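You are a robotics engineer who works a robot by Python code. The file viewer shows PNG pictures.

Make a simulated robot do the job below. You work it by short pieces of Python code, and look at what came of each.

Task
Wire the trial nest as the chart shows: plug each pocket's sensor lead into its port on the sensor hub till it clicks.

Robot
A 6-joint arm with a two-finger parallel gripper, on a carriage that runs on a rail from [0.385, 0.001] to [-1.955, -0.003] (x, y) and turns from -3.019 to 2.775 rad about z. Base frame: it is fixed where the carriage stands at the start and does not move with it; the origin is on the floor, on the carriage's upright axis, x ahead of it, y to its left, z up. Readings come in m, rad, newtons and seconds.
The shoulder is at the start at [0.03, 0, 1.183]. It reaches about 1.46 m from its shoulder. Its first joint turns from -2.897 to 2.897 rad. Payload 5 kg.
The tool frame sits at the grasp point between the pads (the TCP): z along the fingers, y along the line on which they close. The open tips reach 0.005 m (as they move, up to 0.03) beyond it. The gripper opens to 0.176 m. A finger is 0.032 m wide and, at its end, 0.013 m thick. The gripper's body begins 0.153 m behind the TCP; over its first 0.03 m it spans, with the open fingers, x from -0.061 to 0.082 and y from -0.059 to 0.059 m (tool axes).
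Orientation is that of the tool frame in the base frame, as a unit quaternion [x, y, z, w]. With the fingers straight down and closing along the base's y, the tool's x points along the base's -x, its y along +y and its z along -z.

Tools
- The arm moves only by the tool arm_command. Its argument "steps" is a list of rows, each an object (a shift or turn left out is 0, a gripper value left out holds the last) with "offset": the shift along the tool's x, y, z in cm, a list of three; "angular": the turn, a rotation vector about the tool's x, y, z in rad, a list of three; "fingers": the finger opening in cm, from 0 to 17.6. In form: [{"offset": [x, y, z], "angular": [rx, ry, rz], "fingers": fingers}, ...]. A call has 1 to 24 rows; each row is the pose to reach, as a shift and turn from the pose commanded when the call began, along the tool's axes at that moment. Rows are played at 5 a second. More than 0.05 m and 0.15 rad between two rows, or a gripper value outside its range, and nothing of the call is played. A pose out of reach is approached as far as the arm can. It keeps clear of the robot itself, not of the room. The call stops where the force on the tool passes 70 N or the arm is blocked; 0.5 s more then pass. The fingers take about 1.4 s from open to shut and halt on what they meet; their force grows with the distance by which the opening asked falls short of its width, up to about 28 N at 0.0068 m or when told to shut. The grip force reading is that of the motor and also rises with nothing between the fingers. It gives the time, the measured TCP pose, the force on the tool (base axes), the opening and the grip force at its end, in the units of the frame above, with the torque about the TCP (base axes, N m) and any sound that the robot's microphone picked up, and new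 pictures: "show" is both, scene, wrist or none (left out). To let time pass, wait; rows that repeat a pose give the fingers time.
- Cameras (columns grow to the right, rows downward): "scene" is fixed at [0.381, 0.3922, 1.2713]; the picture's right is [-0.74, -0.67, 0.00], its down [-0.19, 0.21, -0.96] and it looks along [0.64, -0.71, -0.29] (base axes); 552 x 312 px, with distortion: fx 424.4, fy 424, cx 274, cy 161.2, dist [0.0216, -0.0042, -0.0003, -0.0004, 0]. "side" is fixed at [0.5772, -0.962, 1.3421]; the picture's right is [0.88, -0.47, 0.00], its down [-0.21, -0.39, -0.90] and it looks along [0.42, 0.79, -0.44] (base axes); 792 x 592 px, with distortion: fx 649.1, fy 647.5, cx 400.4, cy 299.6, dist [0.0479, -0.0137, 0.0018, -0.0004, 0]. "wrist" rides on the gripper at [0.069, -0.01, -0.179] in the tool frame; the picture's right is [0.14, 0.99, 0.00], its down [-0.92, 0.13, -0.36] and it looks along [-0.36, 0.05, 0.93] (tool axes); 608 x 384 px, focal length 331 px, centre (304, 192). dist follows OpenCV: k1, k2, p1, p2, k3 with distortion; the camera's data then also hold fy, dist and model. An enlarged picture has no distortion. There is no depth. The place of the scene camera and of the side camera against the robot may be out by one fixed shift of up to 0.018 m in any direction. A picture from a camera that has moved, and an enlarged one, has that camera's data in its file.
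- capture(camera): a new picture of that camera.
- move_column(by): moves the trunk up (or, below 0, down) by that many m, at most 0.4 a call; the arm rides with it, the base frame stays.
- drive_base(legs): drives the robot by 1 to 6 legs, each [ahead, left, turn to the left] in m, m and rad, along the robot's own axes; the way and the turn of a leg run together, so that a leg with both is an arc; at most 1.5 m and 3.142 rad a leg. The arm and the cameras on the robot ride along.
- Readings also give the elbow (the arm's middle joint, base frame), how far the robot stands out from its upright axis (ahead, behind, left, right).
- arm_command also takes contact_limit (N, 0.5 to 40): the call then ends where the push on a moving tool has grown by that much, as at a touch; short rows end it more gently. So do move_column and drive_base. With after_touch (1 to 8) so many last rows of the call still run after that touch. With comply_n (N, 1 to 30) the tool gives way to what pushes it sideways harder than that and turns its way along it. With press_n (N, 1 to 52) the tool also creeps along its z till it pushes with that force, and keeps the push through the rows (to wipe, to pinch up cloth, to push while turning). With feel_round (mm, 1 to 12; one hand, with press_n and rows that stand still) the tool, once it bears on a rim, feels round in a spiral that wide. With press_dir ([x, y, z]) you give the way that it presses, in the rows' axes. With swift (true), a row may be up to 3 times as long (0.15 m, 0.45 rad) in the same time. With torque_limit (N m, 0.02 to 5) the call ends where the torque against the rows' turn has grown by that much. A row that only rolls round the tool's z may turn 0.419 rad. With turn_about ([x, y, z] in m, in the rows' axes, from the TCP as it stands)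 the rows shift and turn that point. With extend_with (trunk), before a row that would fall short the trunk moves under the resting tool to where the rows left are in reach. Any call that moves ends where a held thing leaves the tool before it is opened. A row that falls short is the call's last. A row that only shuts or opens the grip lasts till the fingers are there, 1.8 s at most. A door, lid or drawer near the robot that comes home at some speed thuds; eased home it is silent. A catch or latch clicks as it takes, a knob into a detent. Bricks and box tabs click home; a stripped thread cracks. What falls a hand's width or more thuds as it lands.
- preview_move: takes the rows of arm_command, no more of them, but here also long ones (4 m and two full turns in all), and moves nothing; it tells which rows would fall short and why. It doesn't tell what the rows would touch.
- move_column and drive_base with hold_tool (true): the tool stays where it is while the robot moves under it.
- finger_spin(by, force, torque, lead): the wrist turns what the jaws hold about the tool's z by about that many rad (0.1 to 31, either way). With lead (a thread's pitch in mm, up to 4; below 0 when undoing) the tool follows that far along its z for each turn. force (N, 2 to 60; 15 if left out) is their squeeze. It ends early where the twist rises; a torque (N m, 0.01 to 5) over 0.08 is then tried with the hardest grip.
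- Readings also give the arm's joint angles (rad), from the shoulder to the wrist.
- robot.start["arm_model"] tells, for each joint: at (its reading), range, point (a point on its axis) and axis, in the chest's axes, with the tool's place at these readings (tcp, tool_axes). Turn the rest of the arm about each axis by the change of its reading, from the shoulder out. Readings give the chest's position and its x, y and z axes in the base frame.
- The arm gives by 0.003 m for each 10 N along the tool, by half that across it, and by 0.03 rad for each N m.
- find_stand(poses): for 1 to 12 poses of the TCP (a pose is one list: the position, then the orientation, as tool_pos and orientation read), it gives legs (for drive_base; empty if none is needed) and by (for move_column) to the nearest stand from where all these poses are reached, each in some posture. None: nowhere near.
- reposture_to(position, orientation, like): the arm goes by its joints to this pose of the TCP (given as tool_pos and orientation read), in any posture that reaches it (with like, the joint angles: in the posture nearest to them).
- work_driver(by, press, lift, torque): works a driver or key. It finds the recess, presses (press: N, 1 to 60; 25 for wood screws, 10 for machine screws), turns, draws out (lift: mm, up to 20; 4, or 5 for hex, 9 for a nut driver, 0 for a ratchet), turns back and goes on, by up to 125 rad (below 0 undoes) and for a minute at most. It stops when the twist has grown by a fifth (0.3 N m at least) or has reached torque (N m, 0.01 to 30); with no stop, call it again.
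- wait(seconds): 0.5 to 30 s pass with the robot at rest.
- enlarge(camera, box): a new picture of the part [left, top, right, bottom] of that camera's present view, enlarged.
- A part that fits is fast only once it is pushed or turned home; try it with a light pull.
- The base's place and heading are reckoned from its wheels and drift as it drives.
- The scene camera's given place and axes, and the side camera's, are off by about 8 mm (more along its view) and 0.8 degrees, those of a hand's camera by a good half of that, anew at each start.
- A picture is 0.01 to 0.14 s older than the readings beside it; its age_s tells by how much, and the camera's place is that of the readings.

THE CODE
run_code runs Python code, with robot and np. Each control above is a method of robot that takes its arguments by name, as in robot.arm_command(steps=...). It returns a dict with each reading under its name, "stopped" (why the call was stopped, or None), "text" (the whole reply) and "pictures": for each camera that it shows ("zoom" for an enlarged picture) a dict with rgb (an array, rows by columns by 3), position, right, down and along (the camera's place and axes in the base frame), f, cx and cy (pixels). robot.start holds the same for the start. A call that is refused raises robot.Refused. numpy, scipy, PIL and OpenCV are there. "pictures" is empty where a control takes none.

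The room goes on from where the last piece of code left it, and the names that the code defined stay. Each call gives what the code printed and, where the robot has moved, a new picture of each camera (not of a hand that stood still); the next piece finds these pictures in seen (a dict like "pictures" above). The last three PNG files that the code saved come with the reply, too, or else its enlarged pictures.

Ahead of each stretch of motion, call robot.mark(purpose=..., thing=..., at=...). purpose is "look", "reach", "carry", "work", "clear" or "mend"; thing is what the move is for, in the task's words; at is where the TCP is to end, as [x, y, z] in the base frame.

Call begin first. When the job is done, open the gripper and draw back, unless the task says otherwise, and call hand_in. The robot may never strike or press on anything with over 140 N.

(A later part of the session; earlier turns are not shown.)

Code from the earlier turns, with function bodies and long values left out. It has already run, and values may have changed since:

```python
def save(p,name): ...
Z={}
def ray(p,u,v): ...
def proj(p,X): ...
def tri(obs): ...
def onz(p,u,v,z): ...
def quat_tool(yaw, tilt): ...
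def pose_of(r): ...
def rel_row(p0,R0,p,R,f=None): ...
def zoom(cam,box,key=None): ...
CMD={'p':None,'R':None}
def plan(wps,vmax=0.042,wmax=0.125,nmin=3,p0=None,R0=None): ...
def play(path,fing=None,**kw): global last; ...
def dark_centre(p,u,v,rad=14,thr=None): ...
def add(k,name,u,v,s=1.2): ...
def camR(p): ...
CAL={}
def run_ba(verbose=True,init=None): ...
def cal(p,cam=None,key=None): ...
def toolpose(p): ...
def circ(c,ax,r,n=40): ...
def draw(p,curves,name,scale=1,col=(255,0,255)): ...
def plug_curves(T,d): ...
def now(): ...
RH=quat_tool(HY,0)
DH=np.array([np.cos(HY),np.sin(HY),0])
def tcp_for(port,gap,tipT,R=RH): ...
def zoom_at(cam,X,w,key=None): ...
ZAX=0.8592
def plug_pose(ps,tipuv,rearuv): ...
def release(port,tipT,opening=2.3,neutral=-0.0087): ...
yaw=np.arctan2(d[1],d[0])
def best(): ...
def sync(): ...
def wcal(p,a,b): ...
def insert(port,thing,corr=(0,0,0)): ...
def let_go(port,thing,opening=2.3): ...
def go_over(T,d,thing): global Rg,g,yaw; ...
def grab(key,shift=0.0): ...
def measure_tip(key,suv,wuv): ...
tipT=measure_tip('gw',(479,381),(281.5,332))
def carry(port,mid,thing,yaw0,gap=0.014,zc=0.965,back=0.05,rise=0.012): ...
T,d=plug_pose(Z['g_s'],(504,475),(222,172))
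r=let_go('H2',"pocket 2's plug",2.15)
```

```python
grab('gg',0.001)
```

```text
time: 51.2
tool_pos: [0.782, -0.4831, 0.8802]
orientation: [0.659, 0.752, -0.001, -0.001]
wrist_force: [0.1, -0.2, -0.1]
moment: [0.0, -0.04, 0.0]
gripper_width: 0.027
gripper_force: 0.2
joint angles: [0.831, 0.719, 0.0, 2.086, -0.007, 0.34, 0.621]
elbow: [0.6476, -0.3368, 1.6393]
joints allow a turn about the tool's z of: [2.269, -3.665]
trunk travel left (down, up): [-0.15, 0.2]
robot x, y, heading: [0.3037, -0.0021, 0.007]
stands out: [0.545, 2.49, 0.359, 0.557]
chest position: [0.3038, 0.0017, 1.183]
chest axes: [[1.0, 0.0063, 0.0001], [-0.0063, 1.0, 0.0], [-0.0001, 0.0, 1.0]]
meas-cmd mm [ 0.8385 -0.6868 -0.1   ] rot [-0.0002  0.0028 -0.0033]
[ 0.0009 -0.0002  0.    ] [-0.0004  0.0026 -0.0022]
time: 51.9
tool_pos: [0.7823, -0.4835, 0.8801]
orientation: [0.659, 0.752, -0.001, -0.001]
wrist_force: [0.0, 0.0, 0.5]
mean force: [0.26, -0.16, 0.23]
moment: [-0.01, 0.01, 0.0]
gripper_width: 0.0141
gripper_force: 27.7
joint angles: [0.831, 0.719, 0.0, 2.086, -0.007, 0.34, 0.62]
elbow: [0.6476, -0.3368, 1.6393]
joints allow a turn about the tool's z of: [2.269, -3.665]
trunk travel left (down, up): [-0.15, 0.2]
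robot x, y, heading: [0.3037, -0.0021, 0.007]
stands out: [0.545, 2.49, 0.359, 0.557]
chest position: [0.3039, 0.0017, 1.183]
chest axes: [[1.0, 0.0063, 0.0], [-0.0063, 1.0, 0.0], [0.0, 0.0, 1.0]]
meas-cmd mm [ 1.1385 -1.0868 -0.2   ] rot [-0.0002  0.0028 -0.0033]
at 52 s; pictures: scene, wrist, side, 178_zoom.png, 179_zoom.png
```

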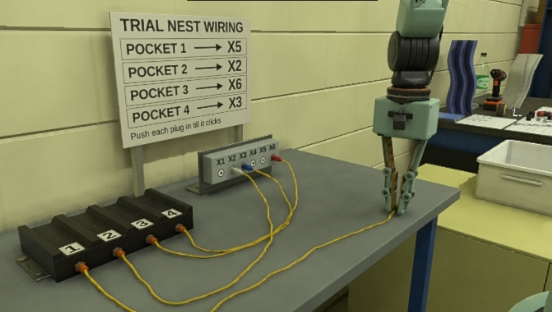

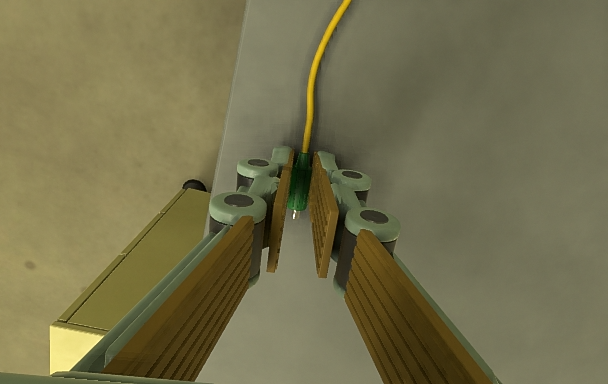

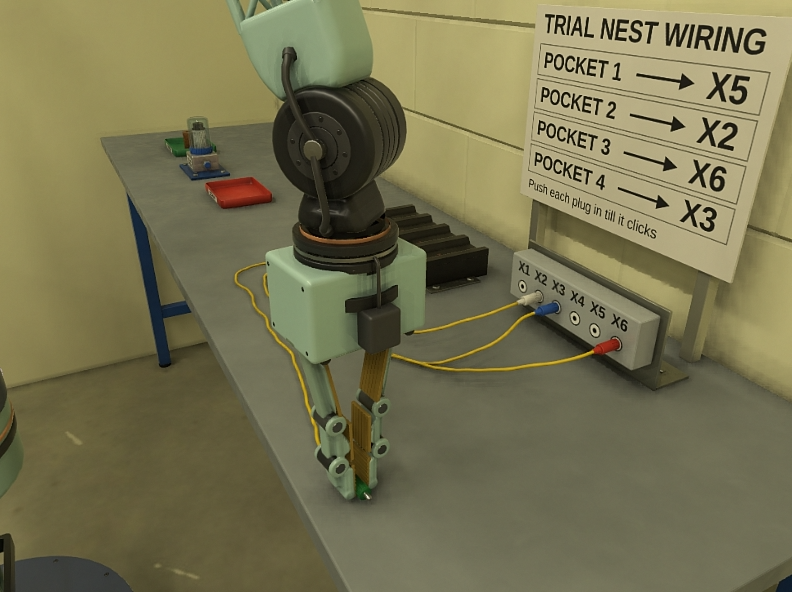

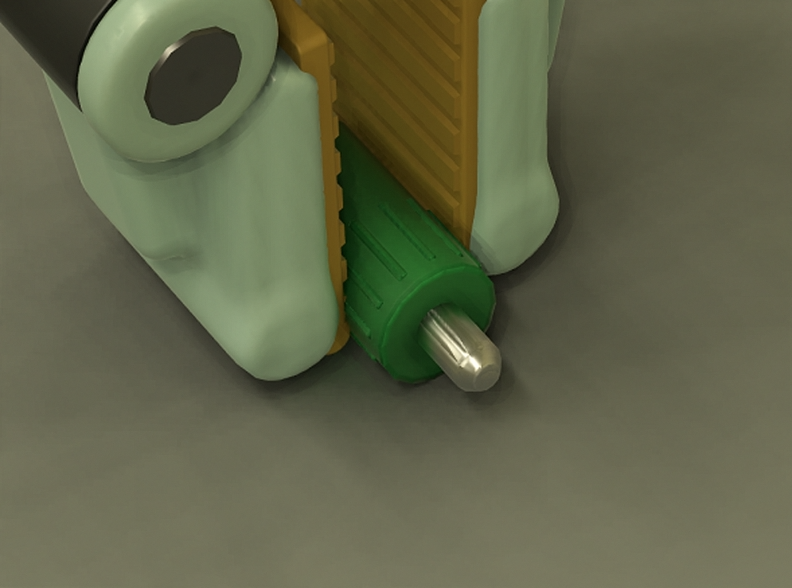

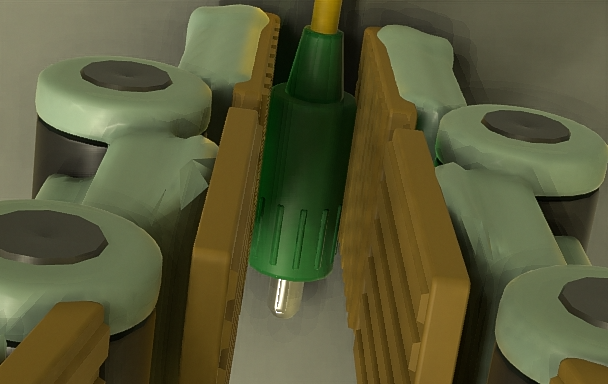

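```python
tipT=measure_tip('gg',(486,378),(283,315));print(tipT)
carry('H5',(0.91,-0.445),"pocket 1's plug (green) to port X5",yaw,zc=0.975,back=0.05,rise=0.02)
```

```text
tri [ 0.7866 -0.5142  0.8586] [np.float64(0.1), np.float64(0.1)] [-0.0314  0.0002  0.0216]
plane [-0.031   0.0001  0.0208]
[-0.0312  0.0001  0.0212]
16 [ 1.1095 -0.4246  0.933 ]
time: 55.6
tool_pos: [1.1103, -0.4222, 0.9319]
orientation: [-0.005, 1.0, -0.001, -0.001]
wrist_force: [0.0, 0.5, -0.5]
moment: [0.02, 0.03, -0.01]
gripper_width: 0.0141
gripper_force: 27.9
joint angles: [0.504, 0.866, 0.0, 1.503, -0.003, 0.777, -0.504]
elbow: [0.7932, -0.2499, 1.5685]
joints allow a turn about the tool's z of: [3.491, -2.443]
trunk travel left (down, up): [-0.15, 0.2]
robot x, y, heading: [0.3037, -0.0021, 0.007]
stands out: [0.876, 2.49, 0.359, 0.494]
chest position: [0.3039, 0.0016, 1.183]
chest axes: [[1.0, 0.0063, -0.0001], [-0.0063, 1.0, 0.0001], [0.0001, -0.0001, 1.0]]
meas-cmd mm [ 0.8217  2.3932 -1.1302] rot [-0.002  0.002  0.005]
best-pre [ 0.0008  0.0028 -0.0011] [-0.0015  0.0032  0.0044]
hole-tip [ 0.0133 -0.0029  0.0012]
at 56 s; pictures: scene, wrist, side, o1.png, o2.png, o3.png
```

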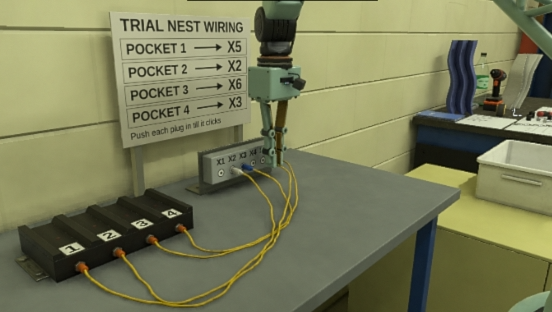

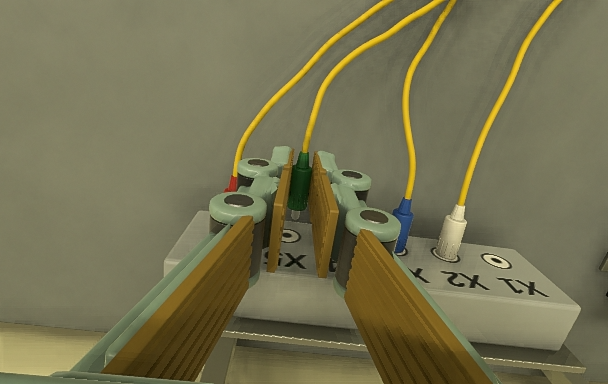

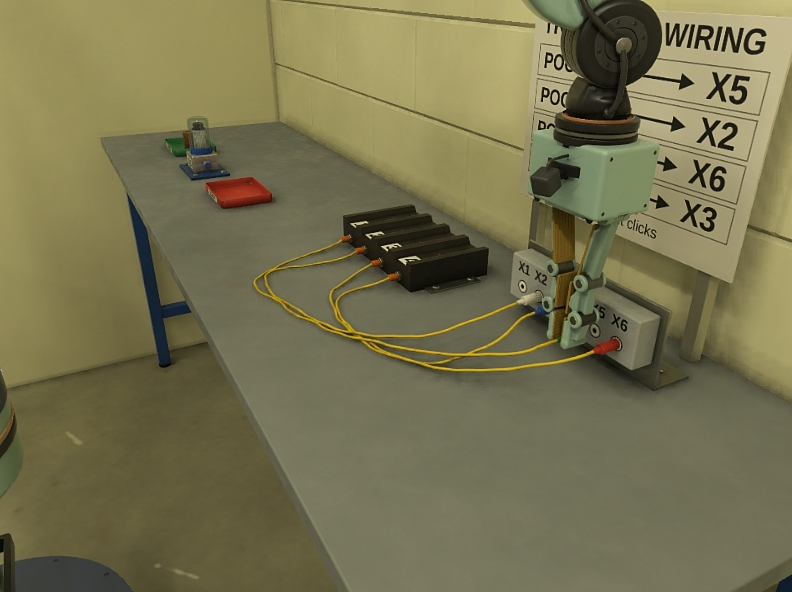

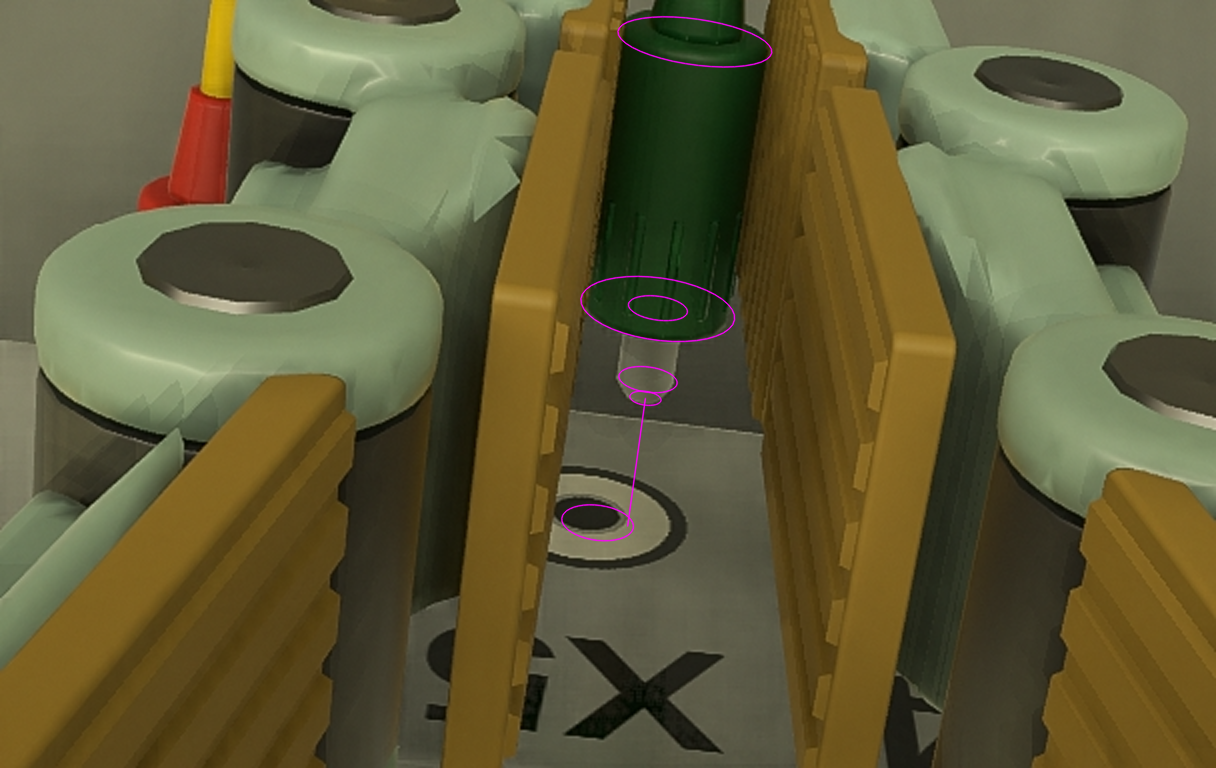

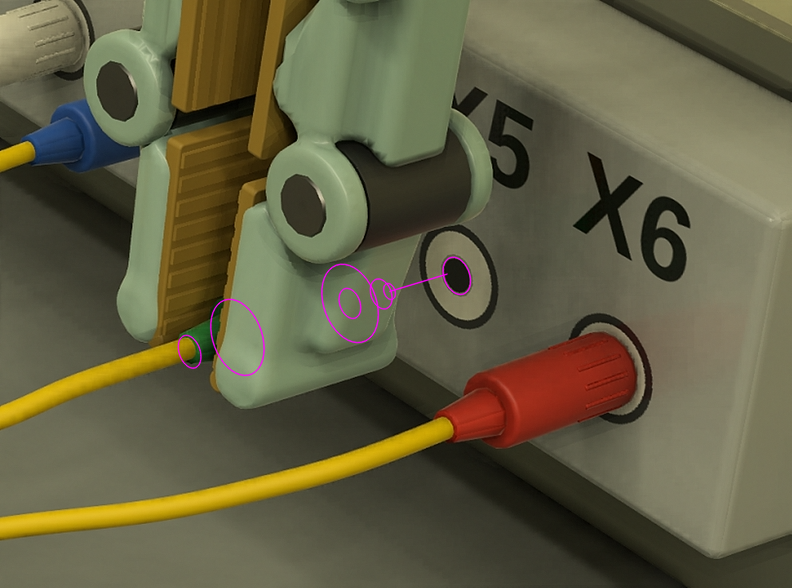

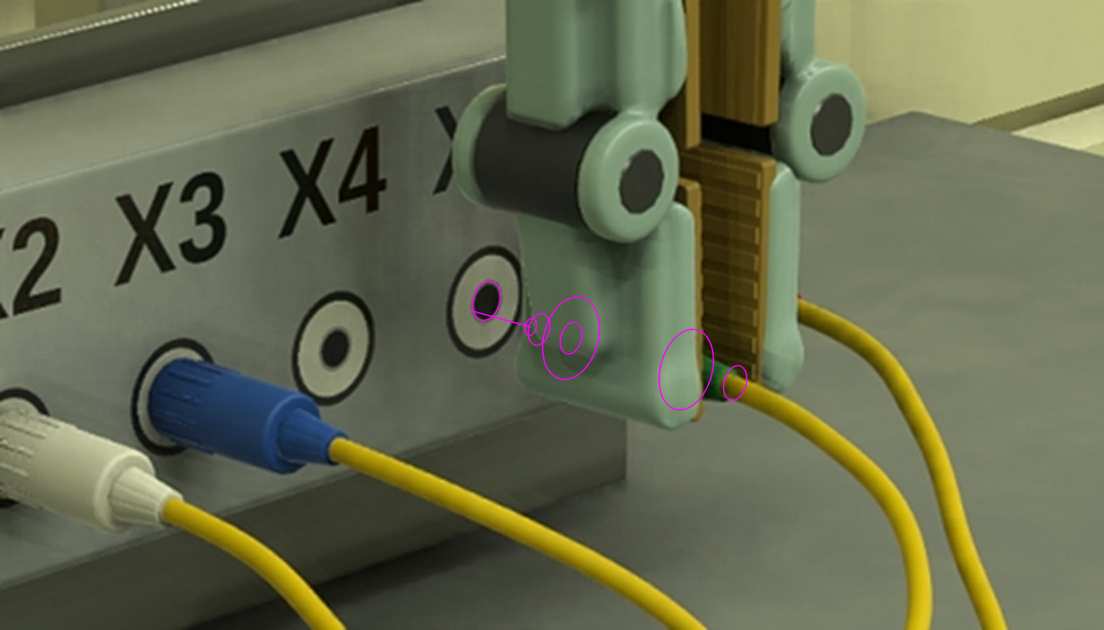

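```python
insert('H5',"pocket 1's plug",(-0.0003,-0.0008,-0.0004))
zoom_at('side',CAL['X']['H5']-DH*0.02,130,'t1')
```

```text
time: 57.9
tool_pos: [1.1325, -0.4262, 0.9345]
orientation: [-0.007, 1.0, 0.001, -0.004]
wrist_force: [-8.0, 4.8, 0.2]
moment: [0.11, 0.17, 0.13]
gripper_width: 0.0139
gripper_force: 27.8
joint angles: [0.497, 0.894, 0.0, 1.431, -0.003, 0.826, -0.501]
elbow: [0.8049, -0.2482, 1.5597]
joints allow a turn about the tool's z of: [3.491, -2.443]
trunk travel left (down, up): [-0.15, 0.2]
robot x, y, heading: [0.3037, -0.0021, 0.007]
stands out: [0.899, 2.49, 0.359, 0.499]
chest position: [0.304, 0.0008, 1.1828]
chest axes: [[1.0, 0.0065, 0.0003], [-0.0065, 1.0, -0.0002], [-0.0003, 0.0002, 1.0]]
heard: snap
meas-cmd mm [-3.7476 -0.8352  1.7694] rot [0.0035 0.0048 0.0046]
tip-hole [ 0.0087 -0.0005  0.0004]
time: 58.6
tool_pos: [1.1323, -0.4261, 0.9342]
orientation: [-0.007, 1.0, -0.001, 0.0]
wrist_force: [0.8, 5.4, -1.0]
moment: [0.12, -0.02, 0.13]
gripper_width: 0.0139
gripper_force: 27.4
joint angles: [0.499, 0.888, 0.0, 1.443, 0.002, 0.808, -0.506]
elbow: [0.8029, -0.2504, 1.5565]
joints allow a turn about the tool's z of: [3.491, -2.443]
trunk travel left (down, up): [-0.15, 0.2]
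robot x, y, heading: [0.3038, -0.0021, 0.007]
stands out: [0.895, 2.491, 0.359, 0.499]
chest position: [0.3044, 0.0008, 1.1828]
chest axes: [[1.0, 0.0067, 0.0], [-0.0067, 1.0, -0.0002], [0.0, 0.0002, 1.0]]
meas-cmd mm [ 0.5524 -0.7127  1.4694] rot [-0.0005 -0.0032  0.0046]
after pull tip-hole [ 0.0091 -0.0004  0.0006]
at 59 s; pictures: scene, wrist, side, 198_zoom.png, 200_zoom.png
```

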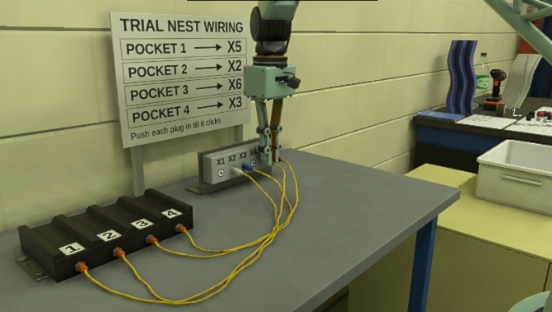

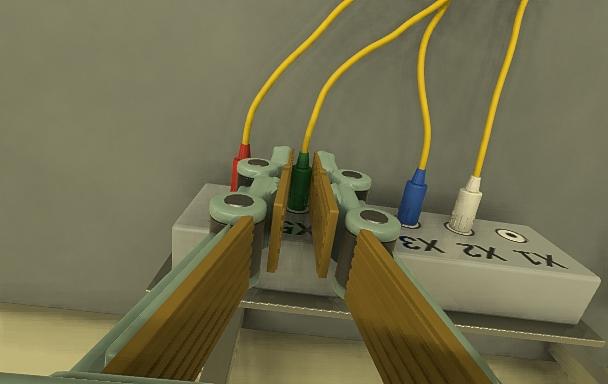

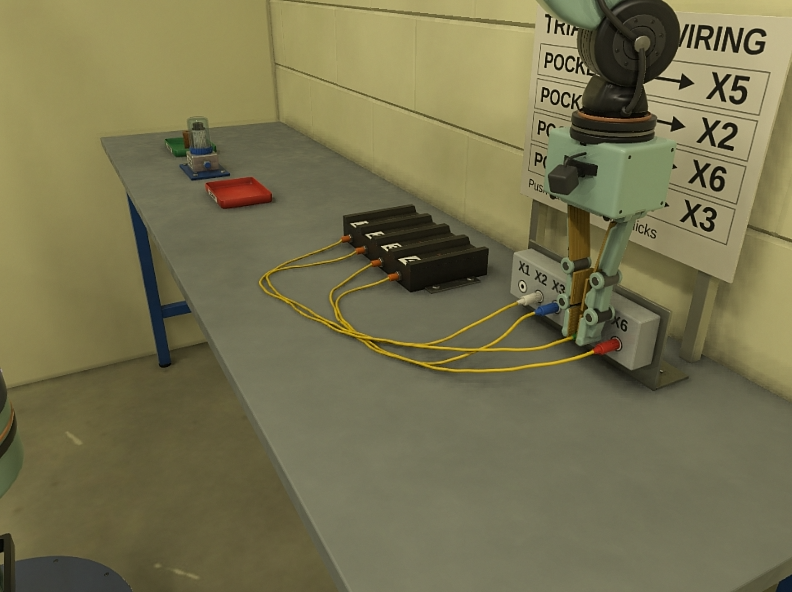

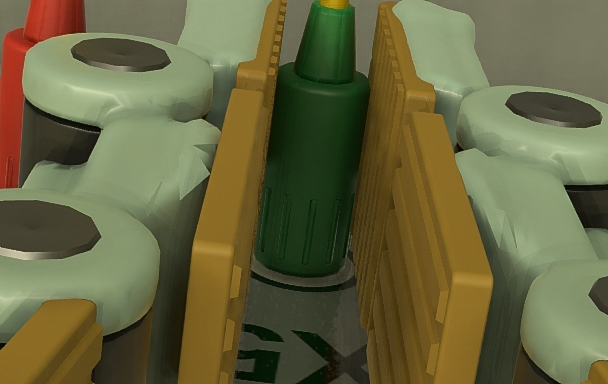

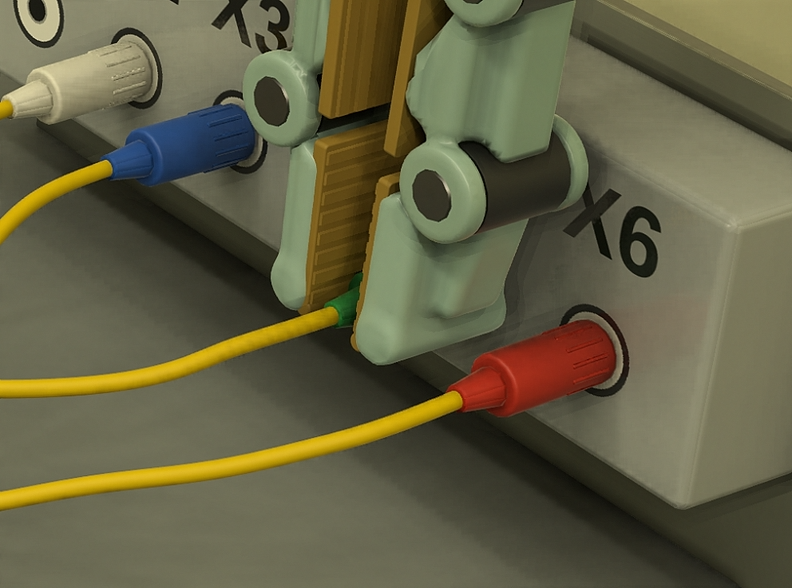

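```python
p=CMD['p'].copy();R=CMD['R']
dv=-DH*0.0014+np.array([0,0.0017,0])
r=play([(p+dv*0.6,R),(p+dv,R)])
a,b=best();print('after pull tip-hole',a+b.apply(tipT)-CAL['X']['H5'])
```

```text
time: 59.2
tool_pos: [1.1322, -0.4259, 0.9341]
orientation: [-0.005, 1.0, -0.002, 0.004]
wrist_force: [7.7, 0.9, -1.4]
moment: [0.04, -0.15, 0.02]
gripper_width: 0.0139
gripper_force: 27.6
joint angles: [0.497, 0.885, 0.0, 1.452, 0.0, 0.798, -0.501]
elbow: [0.8025, -0.2513, 1.5594]
joints allow a turn about the tool's z of: [3.491, -2.443]
trunk travel left (down, up): [-0.15, 0.2]
robot x, y, heading: [0.3038, -0.0021, 0.007]
stands out: [0.893, 2.49, 0.359, 0.497]
chest position: [0.3062, 0.0005, 1.1827]
chest axes: [[1.0, 0.0062, -0.0003], [-0.0062, 1.0, 0.0001], [0.0003, -0.0001, 1.0]]
meas-cmd mm [ 1.8524 -2.2057  1.3694] rot [-0.0025 -0.0112  0.0006]
after pull tip-hole [ 0.009  -0.0008  0.0008]
at 59 s; pictures: scene, wrist, side
```

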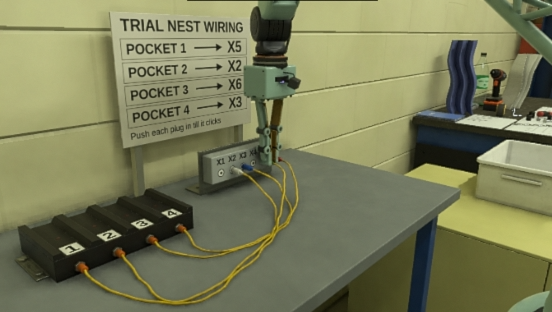

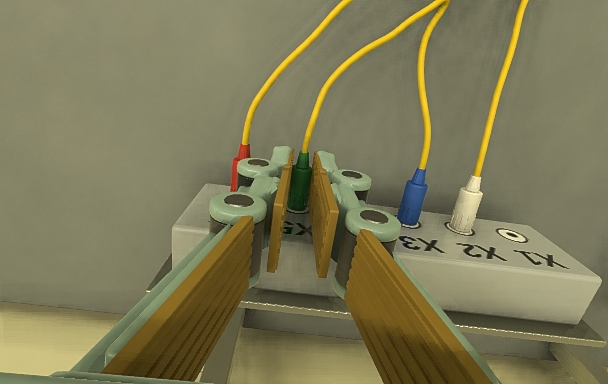

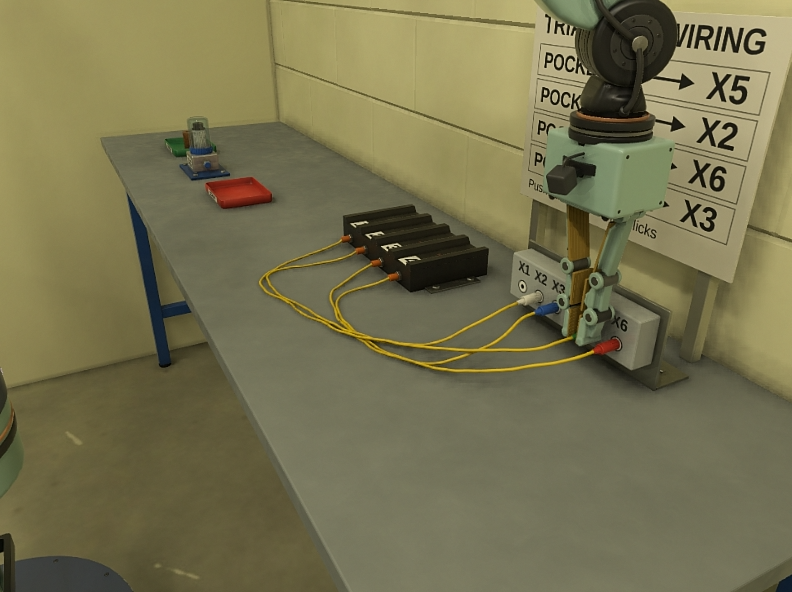

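```python
p=CMD['p']+DH*0.0016;R=CMD['R'];up=p+np.array([-0.004,0,0.035]);end=np.array([0.97,-0.39,1.13])
path=[(p,R),(p,R),(p,R),(p+[0,0,0.005],R),(p+[-0.001,0,0.017],R),(up,R)]
tail=plan([(up+[-0.04,0.008,0.065],R),(end,R)],vmax=0.035,p0=up,R0=R)[1:]
fing=[2.15]*7+list(np.linspace(3,12,len(tail)-1))
robot.mark(purpose='clear',thing="let go of pocket 1's plug in X5 and draw back",at=list(end))
r=play(path+tail,fing=fing)
zoom('side',[490,255,660,382],'f_s');zoom('side',[245,215,525,400],'f_s2');zoom_at('wrist',np.array([1.14,-0.385,0.912]),260,'f_w')
```

```text
time: 62.4
tool_pos: [0.9671, -0.3903, 1.1308]
orientation: [-0.005, 1.0, -0.001, 0.002]
wrist_force: [-0.6, 0.3, -0.1]
moment: [0.0, 0.0, 0.0]
gripper_width: 0.1205
gripper_force: 0.0
joint angles: [0.559, 0.503, 0.0, 1.765, -0.002, 0.869, -0.562]
elbow: [0.6378, -0.1848, 1.7282]
joints allow a turn about the tool's z of: [3.491, -2.443]
trunk travel left (down, up): [-0.15, 0.2]
robot x, y, heading: [0.3037, -0.0021, 0.007]
stands out: [0.731, 2.49, 0.359, 0.486]
chest position: [0.3059, 0.0006, 1.1827]
chest axes: [[1.0, 0.0063, -0.0001], [-0.0063, 1.0, 0.0], [0.0001, 0.0, 1.0]]
meas-cmd mm [-2.9 -0.3  0.8] rot [-0.0005 -0.0072  0.0006]
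at 62 s; pictures: scene, wrist, side, 206_zoom.png, 207_zoom.png, 209_zoom.png
```

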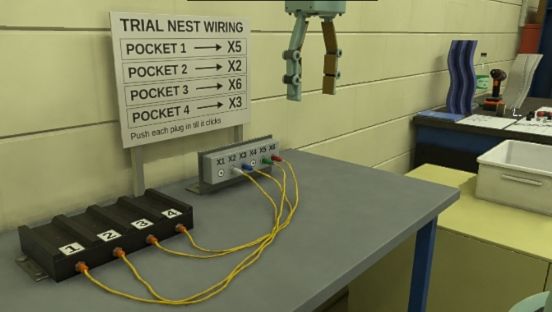

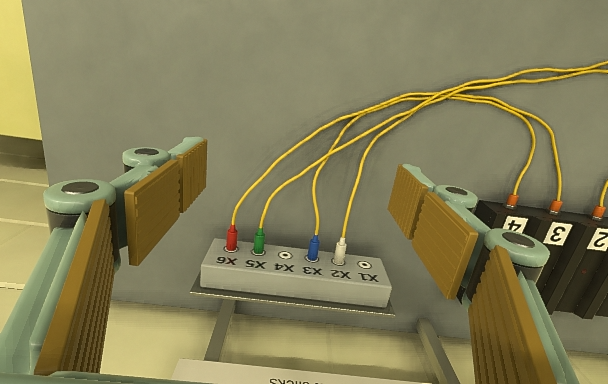

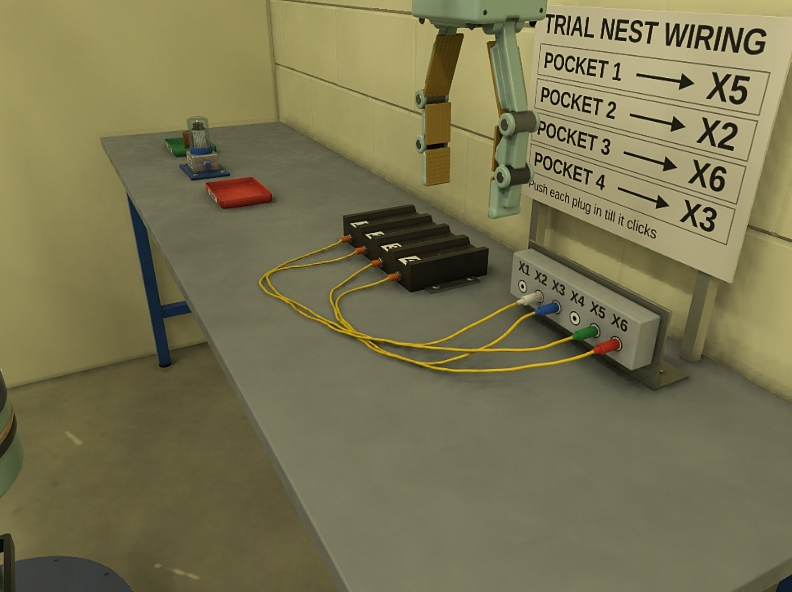

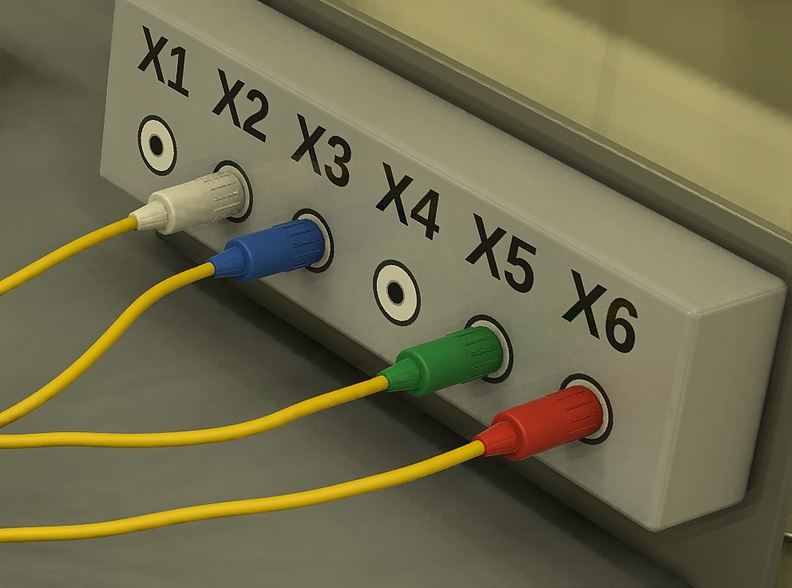

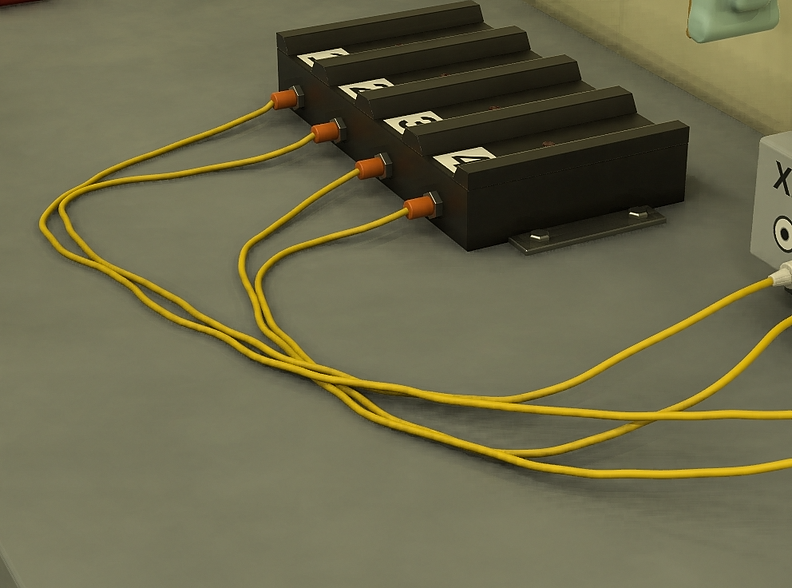

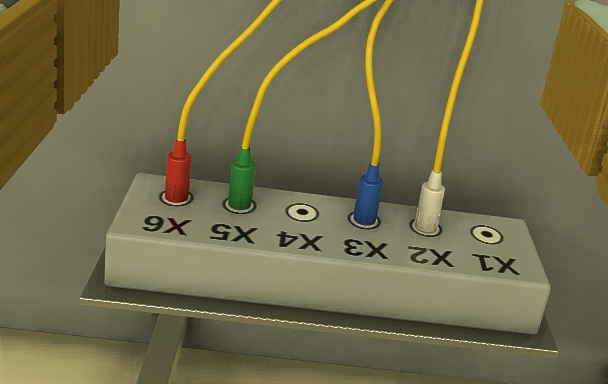

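Request:
hand_in()

```text
Handed in.
```

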